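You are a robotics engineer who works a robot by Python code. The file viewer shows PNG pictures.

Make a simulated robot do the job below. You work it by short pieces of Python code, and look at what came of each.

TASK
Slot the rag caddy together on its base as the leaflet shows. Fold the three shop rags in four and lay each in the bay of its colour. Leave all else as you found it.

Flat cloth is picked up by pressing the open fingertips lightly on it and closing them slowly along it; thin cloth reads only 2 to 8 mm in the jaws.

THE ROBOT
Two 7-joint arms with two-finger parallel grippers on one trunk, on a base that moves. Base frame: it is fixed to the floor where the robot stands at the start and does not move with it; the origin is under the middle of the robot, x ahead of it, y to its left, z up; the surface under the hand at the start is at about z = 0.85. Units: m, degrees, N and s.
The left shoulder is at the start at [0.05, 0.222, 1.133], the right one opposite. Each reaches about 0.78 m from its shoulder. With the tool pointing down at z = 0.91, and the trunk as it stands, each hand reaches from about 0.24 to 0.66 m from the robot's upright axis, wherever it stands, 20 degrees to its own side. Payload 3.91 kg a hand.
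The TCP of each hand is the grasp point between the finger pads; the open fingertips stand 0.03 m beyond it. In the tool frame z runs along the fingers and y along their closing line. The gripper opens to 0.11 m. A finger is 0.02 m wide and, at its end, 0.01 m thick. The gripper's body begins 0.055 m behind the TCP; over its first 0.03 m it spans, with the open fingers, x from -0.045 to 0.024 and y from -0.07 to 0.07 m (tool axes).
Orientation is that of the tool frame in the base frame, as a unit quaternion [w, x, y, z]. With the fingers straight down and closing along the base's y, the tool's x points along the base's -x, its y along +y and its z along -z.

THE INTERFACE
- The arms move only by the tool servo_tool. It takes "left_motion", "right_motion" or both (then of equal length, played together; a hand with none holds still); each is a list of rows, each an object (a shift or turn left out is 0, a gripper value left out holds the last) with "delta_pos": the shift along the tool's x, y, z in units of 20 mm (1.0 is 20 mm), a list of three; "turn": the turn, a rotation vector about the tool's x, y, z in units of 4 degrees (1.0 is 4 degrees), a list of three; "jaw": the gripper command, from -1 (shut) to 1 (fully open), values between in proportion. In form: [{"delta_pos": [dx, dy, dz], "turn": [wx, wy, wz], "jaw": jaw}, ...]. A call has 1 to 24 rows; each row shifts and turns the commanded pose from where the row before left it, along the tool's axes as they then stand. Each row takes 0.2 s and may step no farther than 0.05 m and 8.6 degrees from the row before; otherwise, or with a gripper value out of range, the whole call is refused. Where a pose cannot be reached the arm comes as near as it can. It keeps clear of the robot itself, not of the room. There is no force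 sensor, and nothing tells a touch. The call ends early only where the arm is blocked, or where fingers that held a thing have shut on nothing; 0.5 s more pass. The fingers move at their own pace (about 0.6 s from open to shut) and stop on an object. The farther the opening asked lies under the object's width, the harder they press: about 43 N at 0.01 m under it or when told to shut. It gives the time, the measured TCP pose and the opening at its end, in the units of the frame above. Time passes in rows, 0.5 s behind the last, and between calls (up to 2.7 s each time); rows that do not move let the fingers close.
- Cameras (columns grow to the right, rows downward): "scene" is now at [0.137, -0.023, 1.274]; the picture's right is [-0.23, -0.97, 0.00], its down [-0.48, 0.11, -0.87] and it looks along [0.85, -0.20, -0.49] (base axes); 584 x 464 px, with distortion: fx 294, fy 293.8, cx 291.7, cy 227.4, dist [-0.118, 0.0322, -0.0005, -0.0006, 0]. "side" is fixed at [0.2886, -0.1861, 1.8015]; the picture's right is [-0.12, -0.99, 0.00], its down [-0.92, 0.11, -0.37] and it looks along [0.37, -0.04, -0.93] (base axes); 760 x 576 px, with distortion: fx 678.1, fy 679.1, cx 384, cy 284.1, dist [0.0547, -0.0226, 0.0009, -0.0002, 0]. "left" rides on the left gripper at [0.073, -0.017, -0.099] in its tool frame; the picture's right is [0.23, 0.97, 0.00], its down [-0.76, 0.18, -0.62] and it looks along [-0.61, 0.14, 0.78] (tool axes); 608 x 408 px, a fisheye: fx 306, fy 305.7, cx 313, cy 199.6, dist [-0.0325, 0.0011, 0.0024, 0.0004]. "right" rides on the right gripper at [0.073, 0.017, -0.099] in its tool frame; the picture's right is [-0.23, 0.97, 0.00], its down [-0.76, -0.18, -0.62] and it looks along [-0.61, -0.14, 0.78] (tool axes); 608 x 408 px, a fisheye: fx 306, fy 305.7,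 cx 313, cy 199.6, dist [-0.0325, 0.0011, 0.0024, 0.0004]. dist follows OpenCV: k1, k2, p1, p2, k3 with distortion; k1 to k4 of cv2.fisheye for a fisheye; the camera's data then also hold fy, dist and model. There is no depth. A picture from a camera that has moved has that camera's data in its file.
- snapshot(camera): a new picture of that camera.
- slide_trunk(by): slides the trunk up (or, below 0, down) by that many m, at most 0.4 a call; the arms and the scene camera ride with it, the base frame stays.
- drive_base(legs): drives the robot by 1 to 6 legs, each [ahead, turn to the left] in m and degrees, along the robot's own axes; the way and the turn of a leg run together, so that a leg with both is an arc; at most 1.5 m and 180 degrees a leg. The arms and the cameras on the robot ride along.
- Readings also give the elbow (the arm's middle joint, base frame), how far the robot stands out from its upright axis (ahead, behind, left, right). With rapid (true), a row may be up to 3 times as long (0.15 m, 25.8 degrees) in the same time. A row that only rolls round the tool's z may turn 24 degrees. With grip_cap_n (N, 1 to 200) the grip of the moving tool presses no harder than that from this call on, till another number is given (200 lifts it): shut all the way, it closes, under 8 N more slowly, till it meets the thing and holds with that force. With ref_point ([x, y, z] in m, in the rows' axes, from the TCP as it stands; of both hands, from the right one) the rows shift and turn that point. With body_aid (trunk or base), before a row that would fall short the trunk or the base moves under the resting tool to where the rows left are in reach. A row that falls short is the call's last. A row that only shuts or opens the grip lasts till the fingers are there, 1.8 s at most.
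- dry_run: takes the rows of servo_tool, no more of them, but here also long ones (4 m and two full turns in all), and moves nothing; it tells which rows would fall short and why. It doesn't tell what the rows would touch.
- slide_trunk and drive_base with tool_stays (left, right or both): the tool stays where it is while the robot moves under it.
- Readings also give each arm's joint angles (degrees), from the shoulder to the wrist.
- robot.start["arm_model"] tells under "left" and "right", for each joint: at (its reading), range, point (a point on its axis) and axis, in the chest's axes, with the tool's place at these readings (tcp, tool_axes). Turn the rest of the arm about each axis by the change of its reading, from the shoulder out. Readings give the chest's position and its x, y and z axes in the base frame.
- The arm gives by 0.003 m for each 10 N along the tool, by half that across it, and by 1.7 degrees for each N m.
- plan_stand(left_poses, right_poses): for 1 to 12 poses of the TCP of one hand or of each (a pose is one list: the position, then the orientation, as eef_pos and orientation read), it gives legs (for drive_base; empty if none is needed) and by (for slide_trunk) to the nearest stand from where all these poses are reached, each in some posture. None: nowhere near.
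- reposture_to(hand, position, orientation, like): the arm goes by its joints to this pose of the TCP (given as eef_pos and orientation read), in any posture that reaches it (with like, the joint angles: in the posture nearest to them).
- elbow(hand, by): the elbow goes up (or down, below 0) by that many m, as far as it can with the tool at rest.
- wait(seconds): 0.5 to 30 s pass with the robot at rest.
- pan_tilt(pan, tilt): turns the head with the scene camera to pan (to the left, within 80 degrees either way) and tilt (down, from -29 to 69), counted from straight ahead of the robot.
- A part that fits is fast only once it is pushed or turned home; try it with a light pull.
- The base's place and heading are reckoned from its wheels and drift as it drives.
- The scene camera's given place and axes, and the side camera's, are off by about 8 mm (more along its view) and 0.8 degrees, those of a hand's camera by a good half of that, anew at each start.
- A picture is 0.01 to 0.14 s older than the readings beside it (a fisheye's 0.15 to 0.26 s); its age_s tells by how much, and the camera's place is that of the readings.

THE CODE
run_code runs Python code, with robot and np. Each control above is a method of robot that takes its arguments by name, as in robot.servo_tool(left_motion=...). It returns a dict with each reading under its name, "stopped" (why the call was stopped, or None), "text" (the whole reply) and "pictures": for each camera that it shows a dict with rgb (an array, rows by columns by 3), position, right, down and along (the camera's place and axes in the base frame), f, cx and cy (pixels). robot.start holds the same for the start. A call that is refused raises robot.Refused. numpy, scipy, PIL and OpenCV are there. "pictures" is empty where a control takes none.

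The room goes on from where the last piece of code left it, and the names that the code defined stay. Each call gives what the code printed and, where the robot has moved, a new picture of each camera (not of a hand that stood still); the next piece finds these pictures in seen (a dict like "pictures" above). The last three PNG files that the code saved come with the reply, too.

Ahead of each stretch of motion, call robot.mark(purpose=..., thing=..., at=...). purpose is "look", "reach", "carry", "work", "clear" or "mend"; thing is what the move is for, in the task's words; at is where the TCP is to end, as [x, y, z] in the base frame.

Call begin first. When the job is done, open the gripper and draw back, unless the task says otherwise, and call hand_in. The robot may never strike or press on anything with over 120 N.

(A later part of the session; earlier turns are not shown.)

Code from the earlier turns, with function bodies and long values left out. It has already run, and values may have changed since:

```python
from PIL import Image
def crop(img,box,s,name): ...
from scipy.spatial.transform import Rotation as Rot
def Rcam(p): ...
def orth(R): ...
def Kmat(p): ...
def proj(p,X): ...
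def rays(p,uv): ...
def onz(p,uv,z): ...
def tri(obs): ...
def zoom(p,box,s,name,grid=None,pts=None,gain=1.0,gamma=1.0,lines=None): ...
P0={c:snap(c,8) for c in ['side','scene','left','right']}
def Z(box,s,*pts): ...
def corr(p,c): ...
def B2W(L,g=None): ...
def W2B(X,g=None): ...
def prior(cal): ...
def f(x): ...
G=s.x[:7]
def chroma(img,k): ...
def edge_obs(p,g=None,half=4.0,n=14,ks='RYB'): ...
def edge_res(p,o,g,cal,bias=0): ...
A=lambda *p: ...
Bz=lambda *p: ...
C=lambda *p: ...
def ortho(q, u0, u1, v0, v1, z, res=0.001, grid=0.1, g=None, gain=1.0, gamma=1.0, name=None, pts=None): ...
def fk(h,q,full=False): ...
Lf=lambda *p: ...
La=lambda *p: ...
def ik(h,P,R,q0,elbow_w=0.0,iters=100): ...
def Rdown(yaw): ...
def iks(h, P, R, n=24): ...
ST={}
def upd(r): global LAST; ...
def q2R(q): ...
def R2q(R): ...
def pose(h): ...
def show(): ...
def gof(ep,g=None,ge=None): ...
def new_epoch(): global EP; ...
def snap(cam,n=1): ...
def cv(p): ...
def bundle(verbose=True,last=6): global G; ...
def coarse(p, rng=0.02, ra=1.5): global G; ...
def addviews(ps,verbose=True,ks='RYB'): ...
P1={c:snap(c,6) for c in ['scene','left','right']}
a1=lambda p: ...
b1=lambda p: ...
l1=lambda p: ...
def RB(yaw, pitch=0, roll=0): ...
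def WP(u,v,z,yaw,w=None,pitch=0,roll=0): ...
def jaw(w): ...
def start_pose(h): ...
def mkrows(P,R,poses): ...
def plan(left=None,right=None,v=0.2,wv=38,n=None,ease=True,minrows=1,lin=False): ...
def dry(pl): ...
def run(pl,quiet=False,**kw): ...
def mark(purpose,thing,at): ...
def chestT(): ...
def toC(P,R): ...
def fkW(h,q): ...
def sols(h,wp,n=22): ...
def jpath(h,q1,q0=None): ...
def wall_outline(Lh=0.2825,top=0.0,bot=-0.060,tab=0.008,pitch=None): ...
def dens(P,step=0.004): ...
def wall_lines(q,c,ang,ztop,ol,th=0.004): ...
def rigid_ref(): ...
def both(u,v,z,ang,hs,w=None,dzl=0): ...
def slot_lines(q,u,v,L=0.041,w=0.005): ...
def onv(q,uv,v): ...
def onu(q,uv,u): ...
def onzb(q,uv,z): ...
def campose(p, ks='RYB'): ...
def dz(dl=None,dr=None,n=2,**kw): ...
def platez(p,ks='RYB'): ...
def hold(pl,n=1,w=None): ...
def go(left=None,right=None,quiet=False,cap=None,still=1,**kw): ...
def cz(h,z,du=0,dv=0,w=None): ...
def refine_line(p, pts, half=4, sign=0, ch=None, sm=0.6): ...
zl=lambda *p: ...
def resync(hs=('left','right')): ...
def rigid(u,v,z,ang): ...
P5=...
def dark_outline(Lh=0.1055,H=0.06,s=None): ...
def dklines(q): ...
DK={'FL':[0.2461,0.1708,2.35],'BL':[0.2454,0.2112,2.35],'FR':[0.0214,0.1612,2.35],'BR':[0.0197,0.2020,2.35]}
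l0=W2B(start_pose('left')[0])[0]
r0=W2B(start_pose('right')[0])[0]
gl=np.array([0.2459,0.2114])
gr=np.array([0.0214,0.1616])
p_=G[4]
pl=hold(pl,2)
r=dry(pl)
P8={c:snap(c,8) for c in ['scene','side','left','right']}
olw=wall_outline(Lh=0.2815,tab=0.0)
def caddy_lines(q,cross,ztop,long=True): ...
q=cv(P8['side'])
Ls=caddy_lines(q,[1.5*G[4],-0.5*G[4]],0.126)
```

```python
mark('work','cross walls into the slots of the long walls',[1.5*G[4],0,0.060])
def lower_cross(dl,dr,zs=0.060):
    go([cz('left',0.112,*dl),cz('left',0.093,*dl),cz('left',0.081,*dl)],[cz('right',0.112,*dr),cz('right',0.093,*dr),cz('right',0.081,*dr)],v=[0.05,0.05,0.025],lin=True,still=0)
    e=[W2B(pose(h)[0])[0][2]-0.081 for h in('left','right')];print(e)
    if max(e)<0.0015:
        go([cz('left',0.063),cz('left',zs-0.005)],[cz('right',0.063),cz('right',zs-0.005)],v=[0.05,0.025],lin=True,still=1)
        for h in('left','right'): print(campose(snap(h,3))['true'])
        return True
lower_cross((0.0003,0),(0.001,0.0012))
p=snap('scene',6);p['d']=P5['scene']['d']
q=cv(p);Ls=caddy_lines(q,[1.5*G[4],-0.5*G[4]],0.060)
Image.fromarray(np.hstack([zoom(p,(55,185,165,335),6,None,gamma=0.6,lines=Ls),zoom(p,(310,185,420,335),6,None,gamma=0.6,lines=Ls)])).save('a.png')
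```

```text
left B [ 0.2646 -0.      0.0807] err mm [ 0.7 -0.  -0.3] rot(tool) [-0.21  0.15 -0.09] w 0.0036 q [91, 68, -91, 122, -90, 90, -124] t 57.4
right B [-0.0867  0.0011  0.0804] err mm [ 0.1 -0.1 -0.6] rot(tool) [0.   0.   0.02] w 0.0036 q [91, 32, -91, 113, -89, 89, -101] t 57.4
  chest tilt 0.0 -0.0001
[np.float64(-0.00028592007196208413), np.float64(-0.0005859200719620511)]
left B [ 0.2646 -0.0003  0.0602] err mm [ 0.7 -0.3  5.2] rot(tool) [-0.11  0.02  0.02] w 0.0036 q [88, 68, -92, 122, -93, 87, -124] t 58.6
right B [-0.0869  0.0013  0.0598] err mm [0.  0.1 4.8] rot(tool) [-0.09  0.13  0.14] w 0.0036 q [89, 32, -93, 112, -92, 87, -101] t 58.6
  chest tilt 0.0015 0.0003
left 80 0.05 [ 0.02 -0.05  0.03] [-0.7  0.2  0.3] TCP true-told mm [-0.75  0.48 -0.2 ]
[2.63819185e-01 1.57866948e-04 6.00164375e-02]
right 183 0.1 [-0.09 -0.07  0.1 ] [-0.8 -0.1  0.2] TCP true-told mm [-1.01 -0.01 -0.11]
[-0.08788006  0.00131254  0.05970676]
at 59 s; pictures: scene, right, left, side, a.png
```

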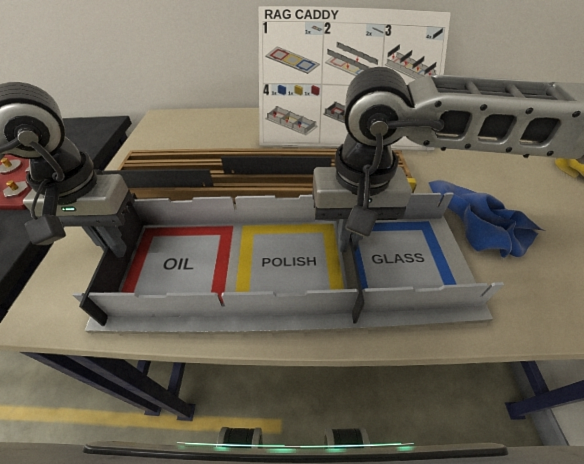

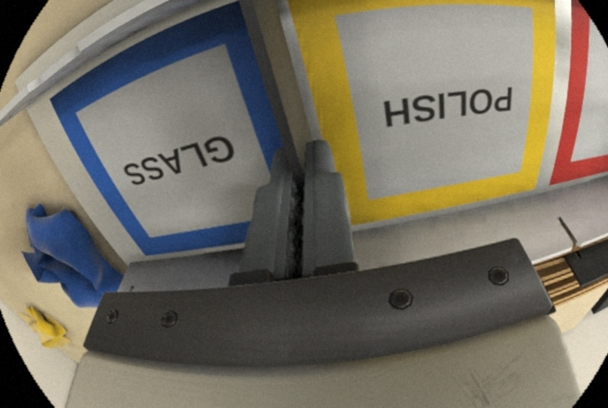

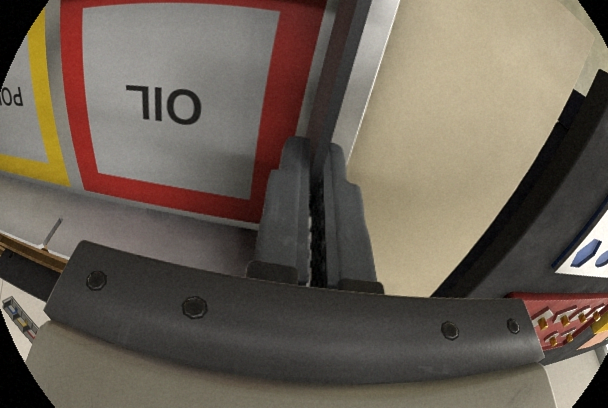

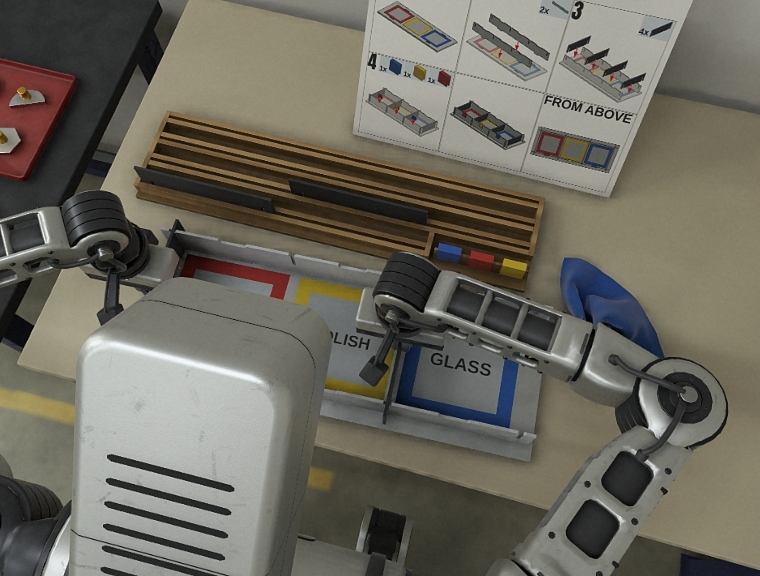

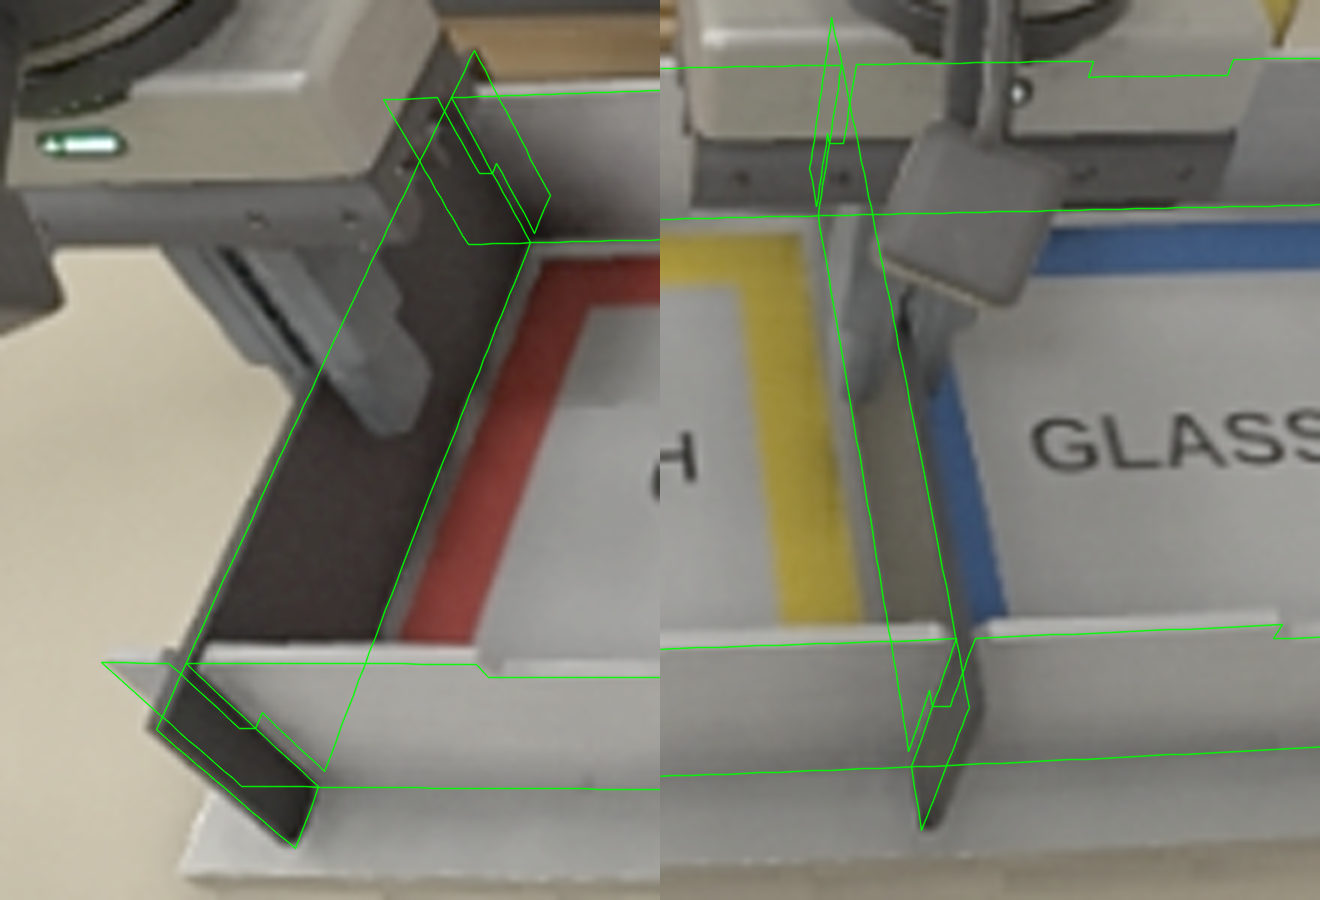

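```python
go([cz('left',0.0618)],[cz('right',0.0616)],v=0.025,still=2);
for h in('left','right'): print(campose(snap(h,3))['true'])
```

```text
left B [ 2.646e-01 -1.000e-04  6.180e-02] err mm [ 0.7 -0.1  0. ] rot(tool) [-0.07  0.25  0.14] w 0.0036 q [88, 68, -92, 122, -92, 88, -124] t 59.5
right B [-0.0868  0.0013  0.0613] err mm [ 0.1  0.1 -0.3] rot(tool) [-0.11  0.02  0.14] w 0.0036 q [89, 32, -93, 112, -92, 87, -101] t 59.5
  chest tilt -0.0002 -0.0001
left 87 0.06 [-0.04 -0.02  0.04] [-0.8 -0.3  0.4] TCP true-told mm [-0.79  0.32 -0.45]
[2.63849780e-01 1.83750179e-04 6.13685213e-02]
right 167 0.1 [-0.04 -0.09  0.09] [-0.7 -0.2  0.5] TCP true-told mm [-0.97  0.03 -0.46]
[-0.08775093  0.00132307  0.06085006]
at 60 s; pictures: scene, side
```

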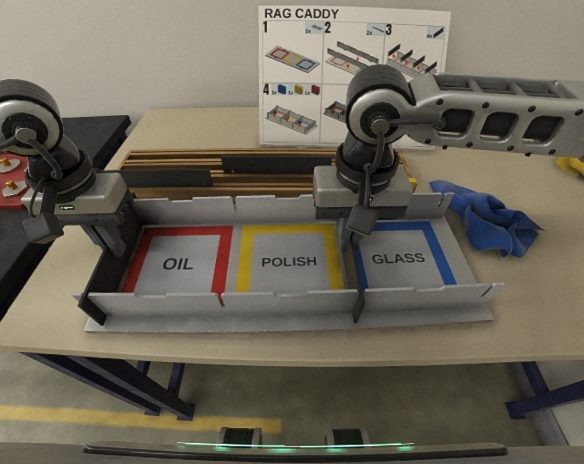

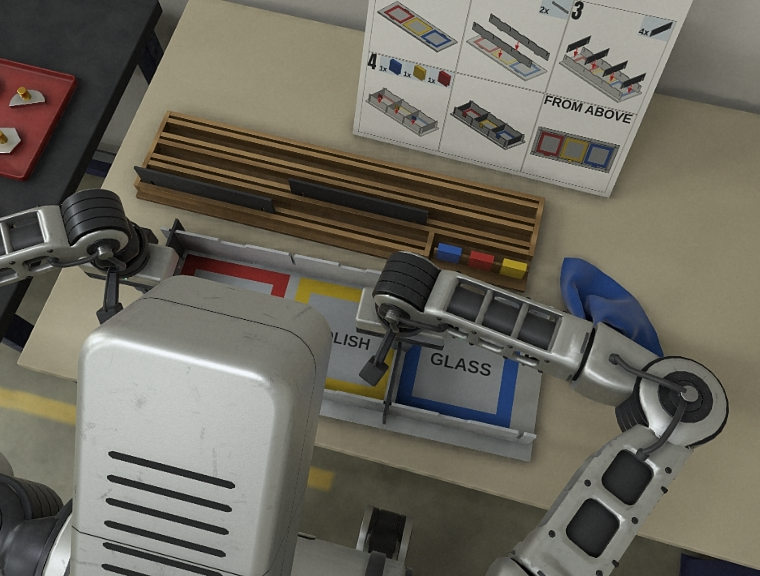

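```python
addviews([P8['left'],P8['right']])
mark('clear','cross walls of the rag caddy',[1.5*G[4],0,0.115])
pl=hold(plan([cz('left',0.0585)],[cz('right',0.0583)],v=0.03),1)
pl=hold(pl,1,0.028);run(pl)
gl=np.array([0.2461,0.1712]);gr=np.array([0.0200-0.035,0.2022-0.035*np.tan(np.radians(2.35))])
mark('reach','cross walls of the rag caddy',[*gl,0.058])
resync()
l0=W2B(start_pose('left')[0])[0];r0=W2B(start_pose('right')[0])[0]
pl=plan([cz('left',0.10),WP(l0[0]-0.002,l0[1]+0.02,0.122,8),WP(gl[0]+0.002,gl[1]-0.018,0.122,80),WP(*gl,0.10,87.65),WP(*gl,0.058,87.65)],
        [cz('right',0.10),WP(r0[0]+0.006,r0[1]+0.02,0.122,-8),WP(gr[0]-0.006,gr[1]-0.02,0.122,-84),WP(*gr,0.10,-92.35),WP(*gr,0.058,-92.35)],v=[0.12,0.14,0.22,0.1,0.08],wv=40)
pl=hold(hold(pl,1),1,0.0)
r=dry(pl)
if 'short' not in r['text']: run(pl)
```

```text
side [-0.39  0.29  0.15] [ 0.1 -1.9  2.2] sd [0.12 0.08 0.07] [1.5 2.2 1.6] bias -0.0
scene [-0.33 -0.29 -0.06] [  0.6  13.1 -12.1] sd [0.06 0.07 0.06] [0.6 1.1 1.2] bias -0.05
left [-0.75 -0.54  0.44] [ 2.4 -2.   6.3] sd [0.05 0.06 0.06] [0.3 1.  1.3] bias -0.04
right [-0.34  0.53 -0.22] [ 2.4 -2.2  1.1] sd [0.05 0.06 0.06] [0.3 1.  1.2] bias -0.14
G [ 0.57867 -0.16116  0.86255 -0.33696  0.17586  0.07986  0.05943] -19.307 sd mm z,pitch [1.59 0.2 ] xy yaw [0.32 0.32 1.29]
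left 2 121 0.07 [-0.03 -0.03  0.08] [-0.  -0.1  0.2]
right 2 208 0.12 [-0.09  0.02  0.05] [-0.6  0.1 -0.1]
left B [ 0.264  -0.0004  0.0585] err mm [ 0.6 -0.5 -0. ] rot(tool) [-0.11  0.02  0.02] w 0.0285 q [88, 68, -92, 122, -93, 87, -124] t 60.4
right B [-0.0875  0.0014  0.0581] err mm [-0.1  0.2 -0.2] rot(tool) [-0.11  0.02  0.14] w 0.0285 q [89, 32, -93, 112, -92, 87, -101] t 60.4
20 rows; every row is in reach
left B [0.2453 0.1718 0.0582] err mm [-0.8  0.6  0.2] rot(tool) [-0.06  0.09  0.36] w 0.0036 q [89, 41, -92, 75, -90, 87, -57] t 64.9
right B [-0.0147  0.2005  0.0584] err mm [ 0.3 -0.3  0.4] rot(tool) [-0.06  0.09 -0.05] w 0.0036 q [89, -6, -94, 35, -87, 87, -49] t 64.9
at 65 s; pictures: scene, right, left, side
```

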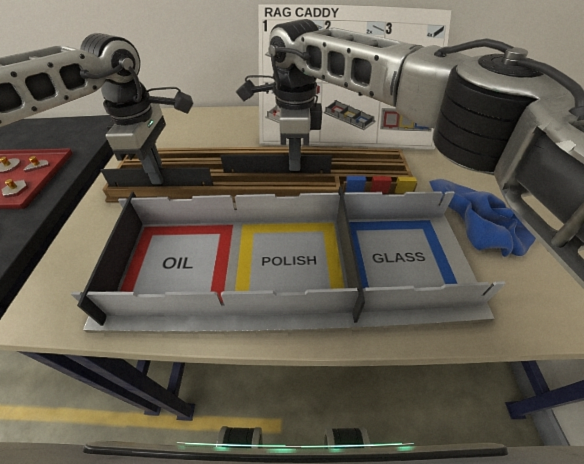

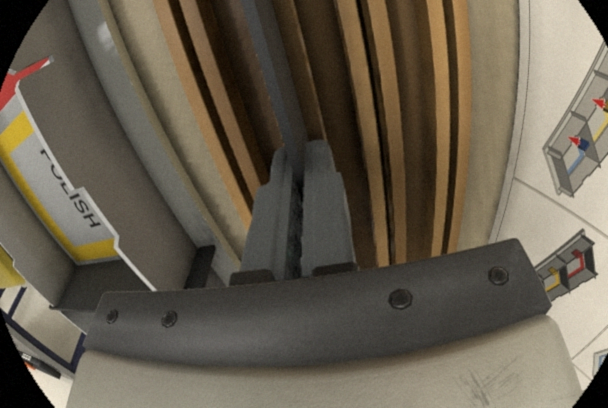

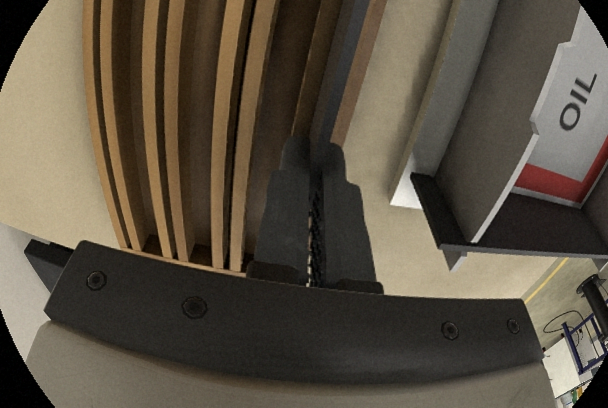

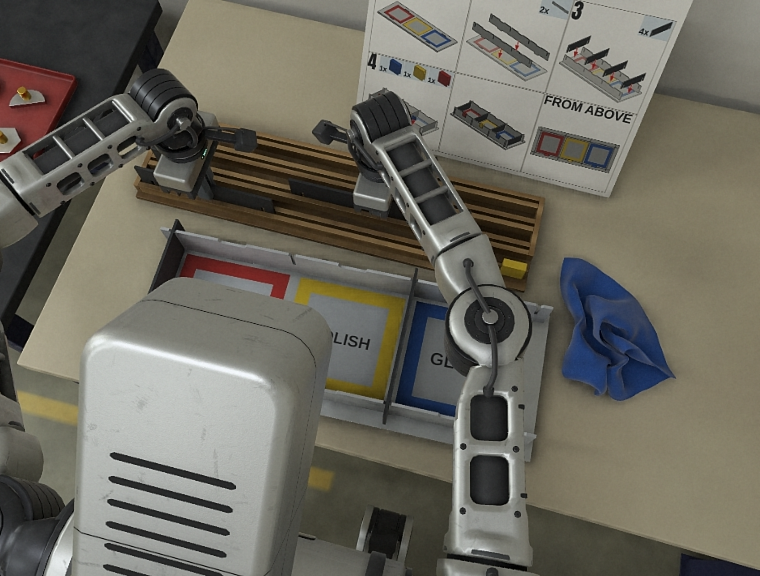

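```python
resync();p_=G[4]
gl=W2B(pose('left')[0])[0];gr=W2B(pose('right')[0])[0]
mark('carry','cross walls of the rag caddy',[0.5*p_,0,0.126])
pl=plan([cz('left',0.115),WP(gl[0]-0.006,gl[1]-0.01,0.143,84),WP(0.5*p_+0.016,0.018,0.143,10),WP(0.5*p_,-0.0008,0.126,0)],
        [cz('right',0.115),WP(gr[0]-0.012,gr[1]-0.012,0.143,-88),WP(-1.5*p_+0.025,0.05,0.143,-10),WP(-1.5*p_+0.0005,0.0352,0.126,0)],v=[0.1,0.12,0.2,0.08],wv=40)
pl=hold(pl,2)
r=dry(pl)
if 'short' not in r['text']:
    run(pl)
    P9={c:snap(c,8) for c in ['scene','side','left','right']}
    for h in('left','right'): print(campose(P9[h])['true'])
    P9['scene']['d']=P5['scene']['d']
    q=cv(P9['scene']);Ls=caddy_lines(q,[0.5*G[4],-1.5*G[4]],0.126)
    Image.fromarray(np.hstack([zoom(P9['scene'],(185,200,255,320),8,None,gamma=0.6,lines=Ls),zoom(P9['scene'],(440,190,545,310),8,None,gamma=0.6,lines=Ls)])).save('a.png')
    q=cv(P9['side']);Ls=caddy_lines(q,[0.5*G[4],-1.5*G[4]],0.126)
    Image.fromarray(np.hstack([zoom(P9['side'],(260,215,330,305),9,None,gamma=0.6,lines=Ls),zoom(P9['side'],(490,365,560,455),9,None,gamma=0.6,lines=Ls)])).save('c.png')
```

```text
19 rows; every row is in reach
left B [ 0.0873 -0.001   0.1255] err mm [-0.6 -0.2 -0.5] rot(tool) [-0.06 -0.34 -0.31] w 0.0036 q [95, 35, -87, 115, -84, 94, -97] t 68.8
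right B [-0.2628  0.0349  0.1266] err mm [ 0.5 -0.3  0.6] rot(tool) [ 0.23 -0.04  0.03] w 0.0036 q [96, 58, -88, 109, -85, 96, -131] t 68.8
left 111 0.07 [-0.17 -0.05  0.05] [ 0.  -0.2 -0.3] TCP true-told mm [-0.1   0.    0.31]
[ 0.08723716 -0.00100239  0.12576819]
right 69 0.08 [-0.67  0.1   0.12] [-0.9 -2.7 -1. ] TCP true-told mm [-0.3  -1.71 -0.04]
[-0.26308822  0.03316865  0.12651531]
at 69 s; pictures: scene, right, left, side, a.png, c.png
```

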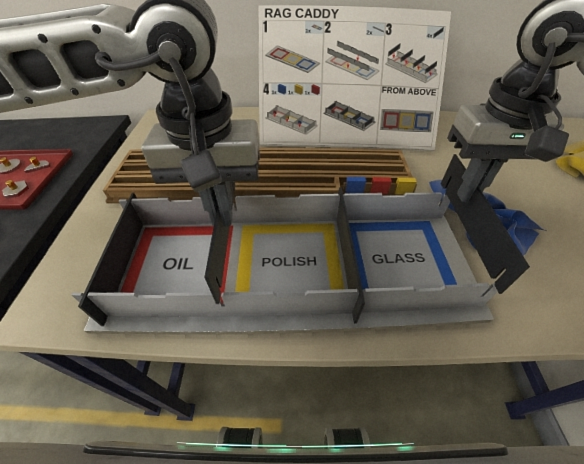

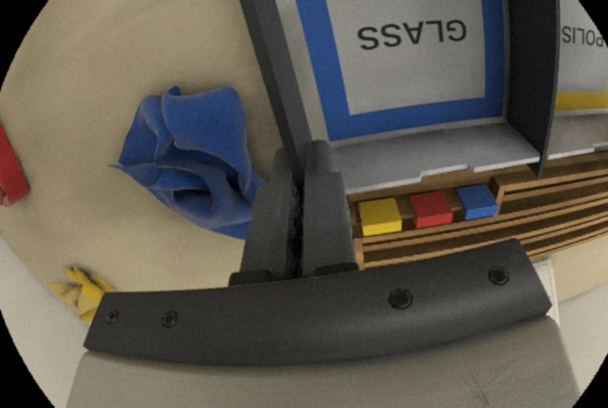

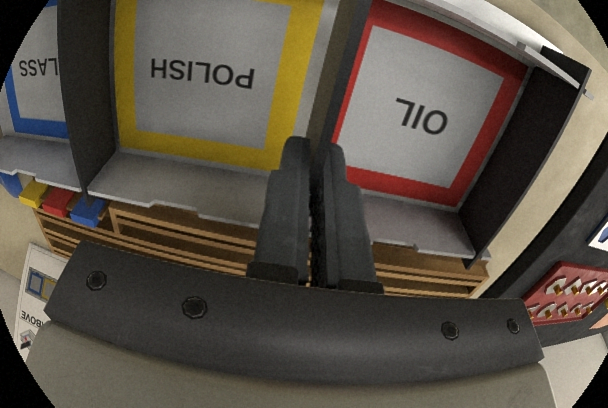

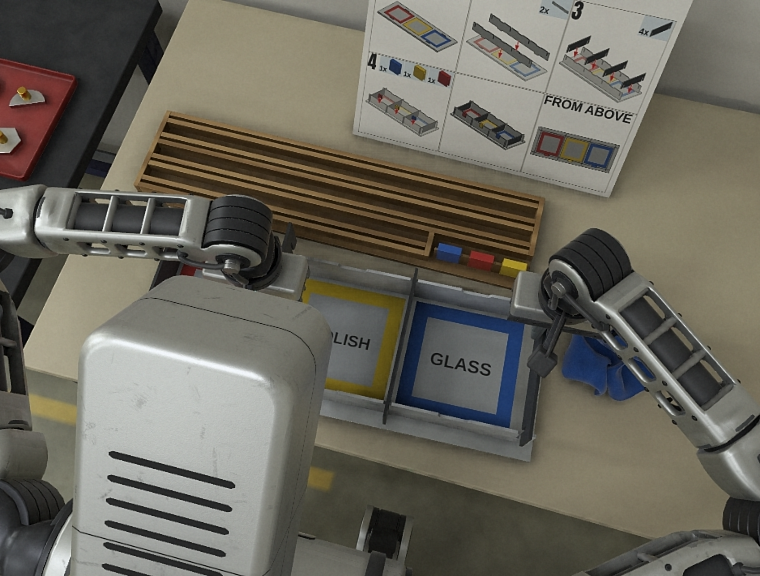

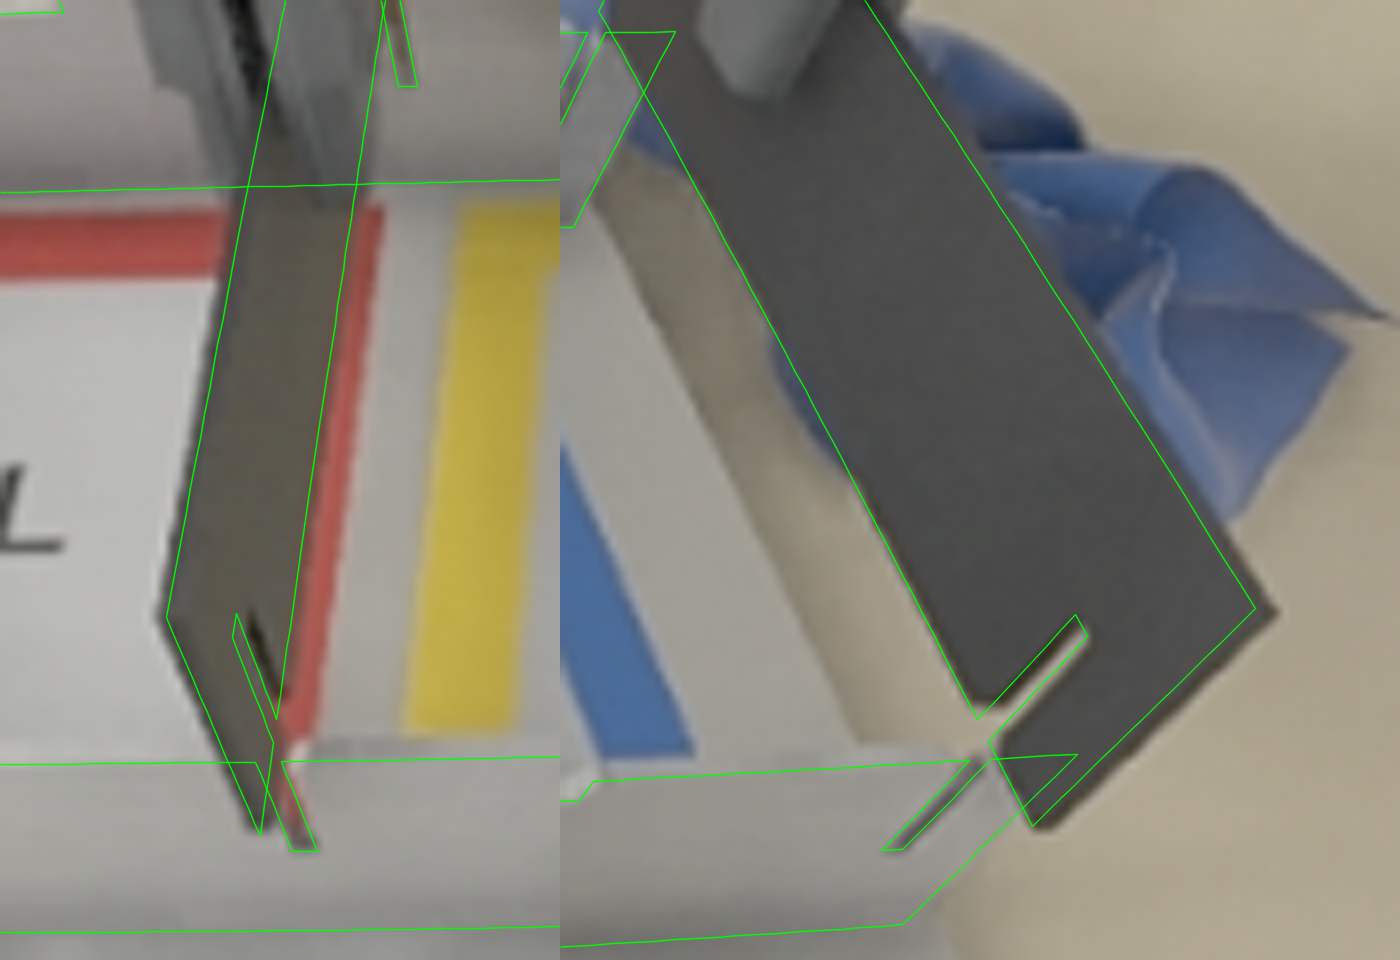

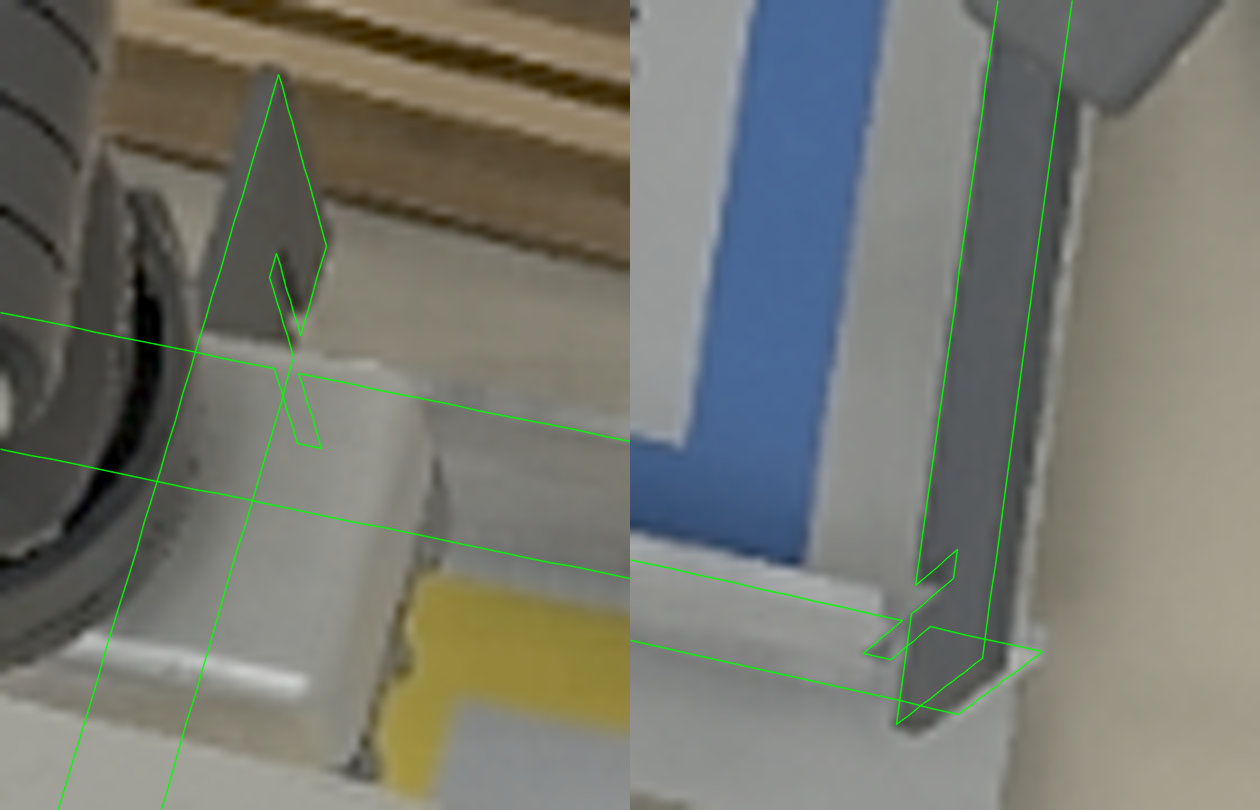

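```python
mark('work','cross walls into the slots of the long walls',[0.5*G[4],0,0.060])
_cz=cz
def cz(h,z,du=0,dv=0,w=None,dyaw=0):
    P,R,w=_cz(h,z,du,dv,w);return (P,Rot.from_euler('z',dyaw,degrees=True).as_matrix()@R,w)
ok=lower_cross((0.0008,-0.0004,None,-0.3),(0.0,0.0003))
p=snap('scene',6);p['d']=P5['scene']['d']
q=cv(p);Ls=caddy_lines(q,[0.5*G[4],-1.5*G[4]],0.060)
Image.fromarray(np.hstack([zoom(p,(170,185,280,335),6,None,gamma=0.6,lines=Ls),zoom(p,(410,185,520,335),6,None,gamma=0.6,lines=Ls)])).save('a.png')
zoom(P9['right'],(335,165,520,260),7,'b.png',grid=10,gamma=0.8);
```

```text
left B [ 0.0882 -0.0011  0.0808] err mm [-0.6  0.1 -0.2] rot(tool) [ 0.02  0.11 -0.15] w 0.0036 q [90, 35, -90, 116, -90, 90, -97] t 70.6
right B [-0.2633  0.0358  0.0815] err mm [-0.   0.3  0.5] rot(tool) [ 0.21 -0.15  0.03] w 0.0036 q [91, 58, -90, 110, -90, 90, -131] t 70.6
  chest tilt 0.0001 0.0
[np.float64(-0.0002455567838052647), np.float64(0.0004544432161946582)]
left B [ 0.0882 -0.0017  0.0602] err mm [-0.5 -0.5  5.2] rot(tool) [ 0.02  0.11 -0.15] w 0.0036 q [88, 35, -92, 116, -93, 88, -97] t 71.9
right B [-0.2632  0.0355  0.0602] err mm [ 0.1 -0.   5.2] rot(tool) [ 0.21 -0.15  0.03] w 0.0036 q [88, 58, -92, 109, -92, 88, -131] t 71.9
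  chest tilt 0.0015 -0.0002
left 70 0.06 [-0.12 -0.03 -0.  ] [ 0.  -0.6  0.1] TCP true-told mm [-0.09 -0.24 -0.32]
[ 0.0881505  -0.00198419  0.05983465]
right 47 0.09 [-0.38 -0.09  0.04] [-0.2 -1.  -0.5] TCP true-told mm [-0.27 -0.53  0.23]
[-0.26349731  0.03492385  0.06038165]
at 72 s; pictures: scene, right, left, side, a.png, b.png
```

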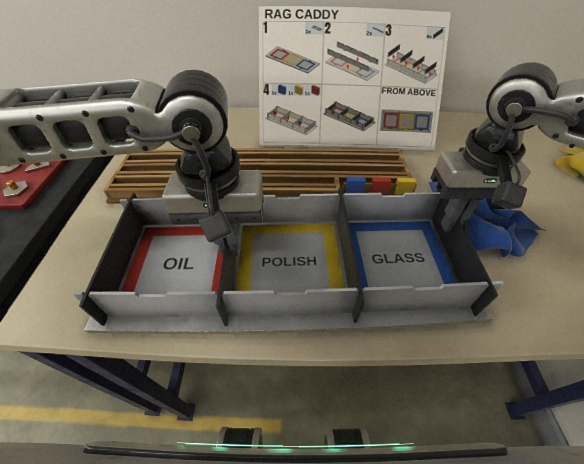

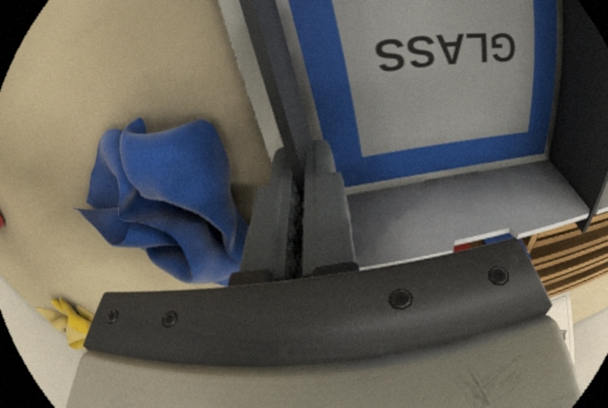

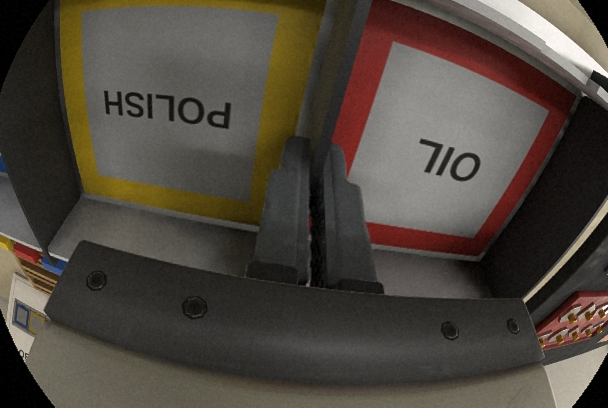

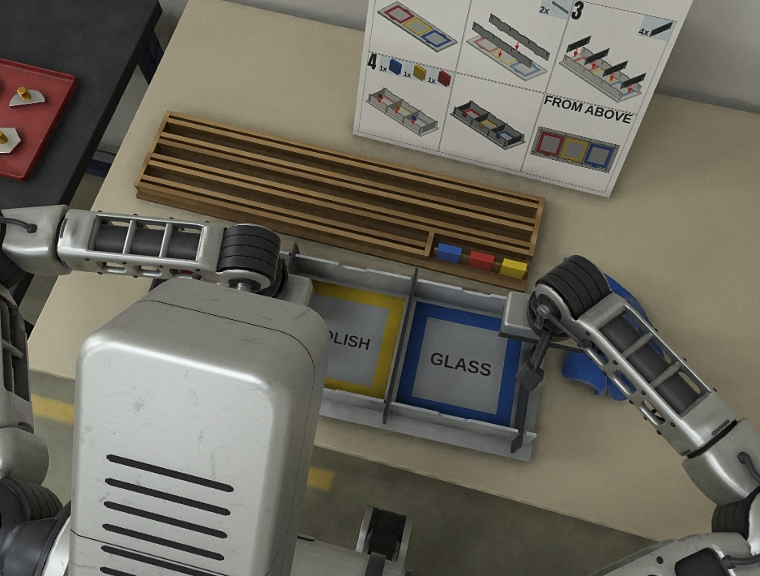

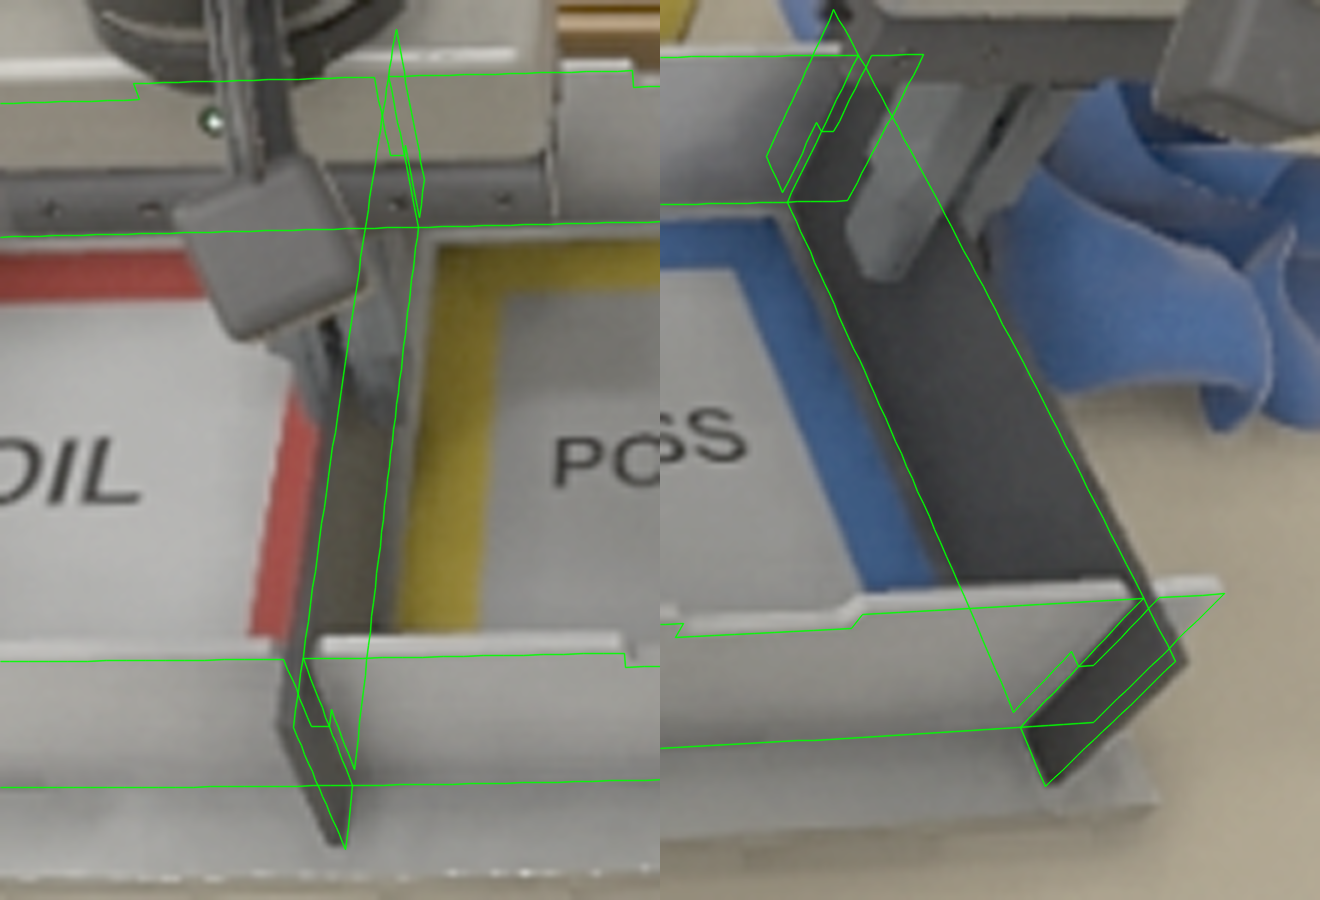

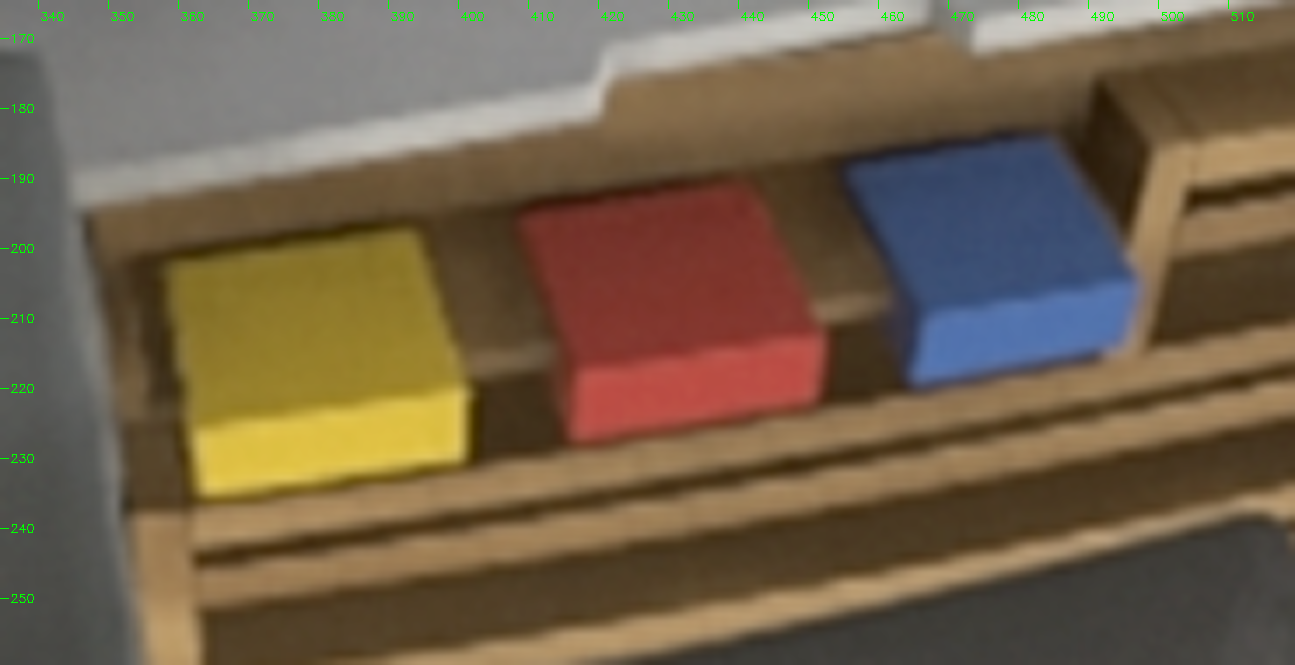

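```python
P9['right']['d']=np.zeros(6)
qs,qc,ql,qr=cv(P0['side']),cv(P1['scene']),cv(P1['left']),cv(P9['right'])
r9=lambda p:Z((335,165),7,p)[0]
CL={}
for n,obs in [
 ('blue back L',[(qs,Bz((483,649))[0]),(qc,b1((706,433))),(ql,l1((327,149))),(qr,r9((1126,347)))]),
 ('blue back R',[(qs,Bz((646,686))[0]),(qc,b1((840,434))),(ql,l1((240,144))),(qr,r9((910,388)))]),
 ('red back L',[(qs,Bz((708,703))[0]),(qc,b1((896,435))),(ql,l1((207,139))),(qr,r9((816,403)))]),
 ('red back R',[(qs,Bz((873,743))[0]),(qc,b1((1027,436))),(ql,l1((138,136))),(qr,r9((570,442)))]),
 ('yel back L',[(qs,Bz((938,756))[0]),(qc,b1((1083,438))),(ql,l1((111,134))),(qr,r9((466,460)))]),
 ('yel back R',[(qs,Bz((1103,795))[0]),(qc,b1((1212,440))),(ql,l1((53,132))),(qr,r9((198,497)))]),
 ('blue front bottom L',[(qs,Bz((460,762))[0]),(qc,b1((691,558))),(ql,l1((361,90))),(qr,r9((1053,133)))]),
 ('yel front top L',[(qs,Bz((922,805))[0]),(qr,r9((470,384)))]),
 ('yel front top R',[(qs,Bz((1094,842))[0]),(qr,r9((190,425)))]),
 ('yel front bot L',[(qs,Bz((902,870))[0]),(qr,r9((417,227)))]),
 ]:
    X,e=tri(obs);CL[n]=W2B(X)[0];print(n,CL[n].round(4),e)
print('rail top front',onv(qr,[r9((510,352)),r9((850,297))],np.array([0.1508,0.153])).round(4))
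for h,u,yaw in [('right',-0.176,-90),('right',0,-90),('right',0.176,-90),('left',0.176,90),('left',0,90)]:
    o=sols(h,WP(u,-0.088,0.075,yaw));print(h,u,[q.round().tolist() for sw,q in o if round(sw)==90])
for h,u,yaw in [('left',-0.1765,88),('right',-0.1765,-92),('left',-0.2246,88)]:
    o=sols(h,WP(u,0.154,0.048,yaw));print(h,u,[q.round().tolist() for sw,q in o if round(sw)==90])
```

```text
blue back L [-0.111   0.162   0.0376] [array([ 0. , -0.1]), array([-0.3,  0.1]), array([-0.7,  0. ]), array([-0. , -0.2])]
blue back R [-0.1453  0.1612  0.0376] [array([-0.2, -0.3]), array([ 0., -0.]), array([ 0. , -0.5]), array([-0.3,  0.1])]
red back L [-0.1591  0.1597  0.0384] [array([ 0.2, -0.1]), array([0., 0.]), array([ 0.2, -0.2]), array([0.2, 0. ])]
red back R [-0.1932  0.1589  0.0375] [array([-0.3, -0.5]), array([0.2, 0.3]), array([-0. , -0.3]), array([-0.1,  0.2])]
yel back L [-0.207  0.158  0.038] [array([-0.1, -0. ]), array([0., 0.]), array([ 0., -0.]), array([-0.1,  0.1])]
yel back R [-0.2413  0.1568  0.0375] [array([-0.2, -0. ]), array([0.3, 0.2]), array([0.1, 0.2]), array([0.1, 0.2])]
blue front bottom L [-0.1104  0.1495  0.0063] [array([-0.2, -0.1]), array([ 0.2, -0. ]), array([ 0.2, -0.3]), array([-0.2,  0.2])]
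yel front top L [-0.2058  0.1476  0.0353] [array([-0.1,  0. ]), array([-0.1,  0.1])]
yel front top R [-0.2413  0.1475  0.034 ] [array([-0.3,  0. ]), array([-0.4,  0.2])]
yel front bot L [-0.2066  0.1446  0.0075] [array([-0.,  0.]), array([-0.1,  0.1])]
rail top front [[-0.1987  0.1508  0.0275]
 [-0.1508  0.153   0.027 ]]
right -0.176 [[89.0, 55.0, -90.0, 138.0, -91.0, 90.0, -9.0]]
right 0 [[90.0, 15.0, -91.0, 120.0, -91.0, 90.0, 13.0]]
right 0.176 [[90.0, -19.0, -91.0, 83.0, -90.0, 90.0, 10.0]]
left 0.176 [[89.0, 58.0, -90.0, 141.0, -91.0, 90.0, -5.0]]
left 0 [[90.0, 17.0, -91.0, 121.0, -91.0, 90.0, 17.0]]
left -0.1765 []
right -0.1765 [[87.0, 30.0, -91.0, 74.0, -92.0, 87.0, -45.0]]
left -0.2246 []
at 72 s; pictures: none, as the robot has not moved
```

```python
mark('clear','cross walls of the rag caddy',[0.088,0,0.115])
pl=hold(plan([cz('left',0.0585)],[cz('right',0.0585)],v=0.04),0)
pl=hold(pl,1,0.028);run(pl);resync()
CLP={'B':(-0.1280,0.1556),'R':(-0.1760,0.1534),'Y':(-0.2240,0.1515)}
c=CLP['B'];mark('reach','blue clip',[*c,0.050])
l0=W2B(start_pose('left')[0])[0];r0=W2B(start_pose('right')[0])[0]
pl=plan([cz('left',0.10),WP(l0[0]+0.02,0,0.125,0),WP(0.30,0,0.18,0),WP(0.35,0,0.195,0),WP(0.39,0,0.2,0)],
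        [cz('right',0.10),WP(r0[0]+0.012,r0[1]+0.012,0.122,-8),WP(c[0]-0.012,c[1]-0.012,0.12,-84),WP(*c,0.095,-92.35),WP(*c,0.050,-92.35)],v=[0.12,0.14,0.22,0.12,0.08],wv=40)
pl=hold(hold(pl,1),1,{'right':0.0})
r=dry(pl)
if 'short' not in r['text']: run(pl)
```

```text
left B [ 0.0881 -0.0005  0.0581] err mm [-0.6  0.7 -0.4] rot(tool) [ 0.    0.   -0.15] w 0.0285 q [88, 35, -92, 116, -93, 88, -97] t 72.7
right B [-0.2632  0.0352  0.0591] err mm [ 0.1 -0.3  0.6] rot(tool) [ 0.23 -0.04  0.03] w 0.0285 q [88, 58, -92, 110, -92, 88, -131] t 72.7
21 rows; every row is in reach
left B [3.901e-01 1.000e-04 2.001e-01] err mm [0.1 0.1 0.1] rot(tool) [ 0.09 -0.13  0.03] w 0.0285 q [99, 80, -77, 108, -81, 110, -149] t 77.3
right B [-0.1281  0.1553  0.0501] err mm [-0.1 -0.3  0.1] rot(tool) [-0.09 -0.06 -0.05] w 0.0111 q [88, 23, -93, 72, -90, 86, -40] t 77.3
at 77 s; pictures: scene, right, left, side
```

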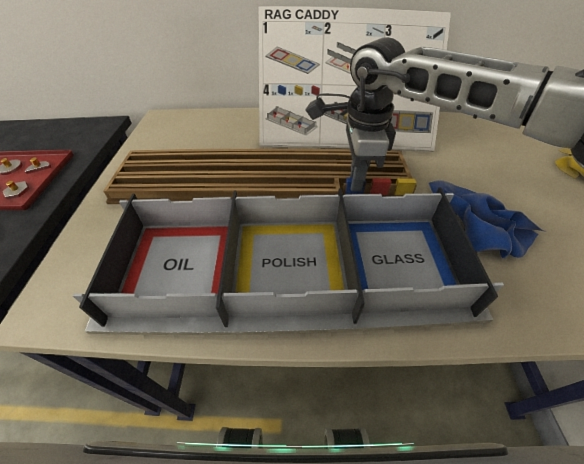

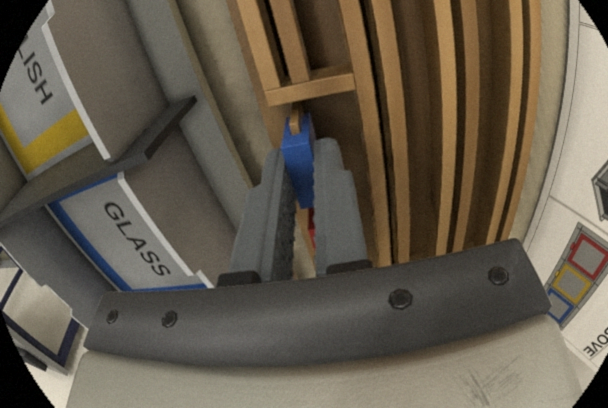

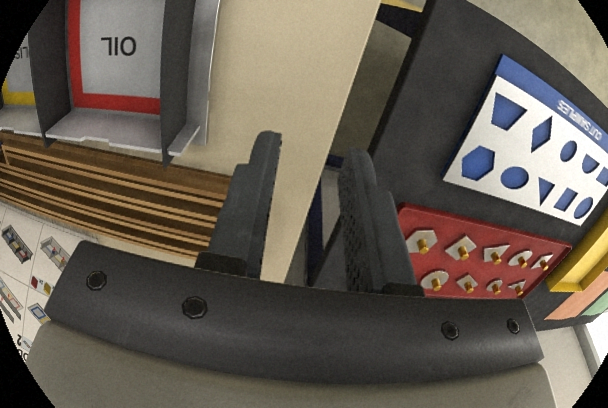

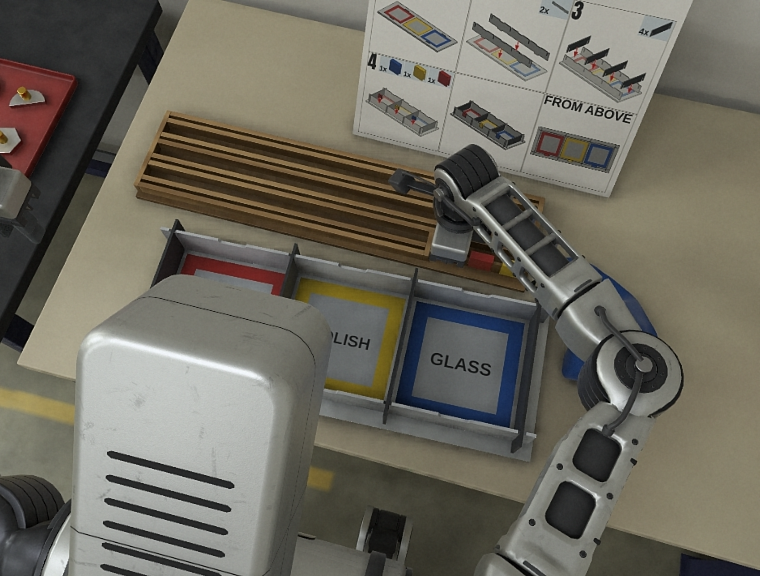

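```python
def carry_clip(name,ut,vt=-0.0879):
    resync(['right']);g=W2B(pose('right')[0])[0];mark('carry',name,[ut,vt,0.105])
    d=np.array([ut,vt])-g[:2];d/=np.linalg.norm(d)
    pl=plan(None,[cz('right',0.095),WP(*(g[:2]+0.025*d),0.128,-92),WP(*(np.array([ut,vt])-0.022*d),0.128,-90.2),WP(ut,vt,0.105,-90)],v=[0.1,0.14,0.22,0.08])
    pl=hold(pl,2);r=dry(pl)
    if 'short' in r['text']: return
    run(pl)
    p=snap('right',6);s=snap('scene',6);s['d']=P5['scene']['d']
    campose(p);q=cv(s)
    cl=np.array([(-.017,0),(.017,0),(.017,-.032),(-.017,-.032),(-.017,0)])
    Ls=wall_lines(q,[0,-G[4]/2],0,0.060,olw)[:1]+wall_lines(q,[ut,vt],0,0.105-0.0122,cl,0.012)[:1]
    c=proj(q,B2W([ut,vt,0.07]))[0].astype(int)
    Image.fromarray(np.hstack([zoom(p,(255,60,335,170),8,None,grid=10,gamma=0.7),zoom(s,(c[0]-45,c[1]-60,c[0]+45,c[1]+50),8,None,gamma=0.7,lines=Ls)])).save('a.png')
    return p,s
pc=carry_clip('blue clip',-G[4])
```

```text
15 rows; every row is in reach
right B [-0.1761 -0.0881  0.105 ] err mm [-0.2 -0.2 -0. ] rot(tool) [0.09 0.07 0.23] w 0.0111 q [96, 55, -90, 138, -84, 91, -9] t 80.4
right 22 0.04 [-0.1  -0.08  0.14] [ 0.6 -0.4 -0.2] TCP true-told mm [0.13 0.49 0.07]
at 80 s; pictures: scene, right, side, a.png
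```

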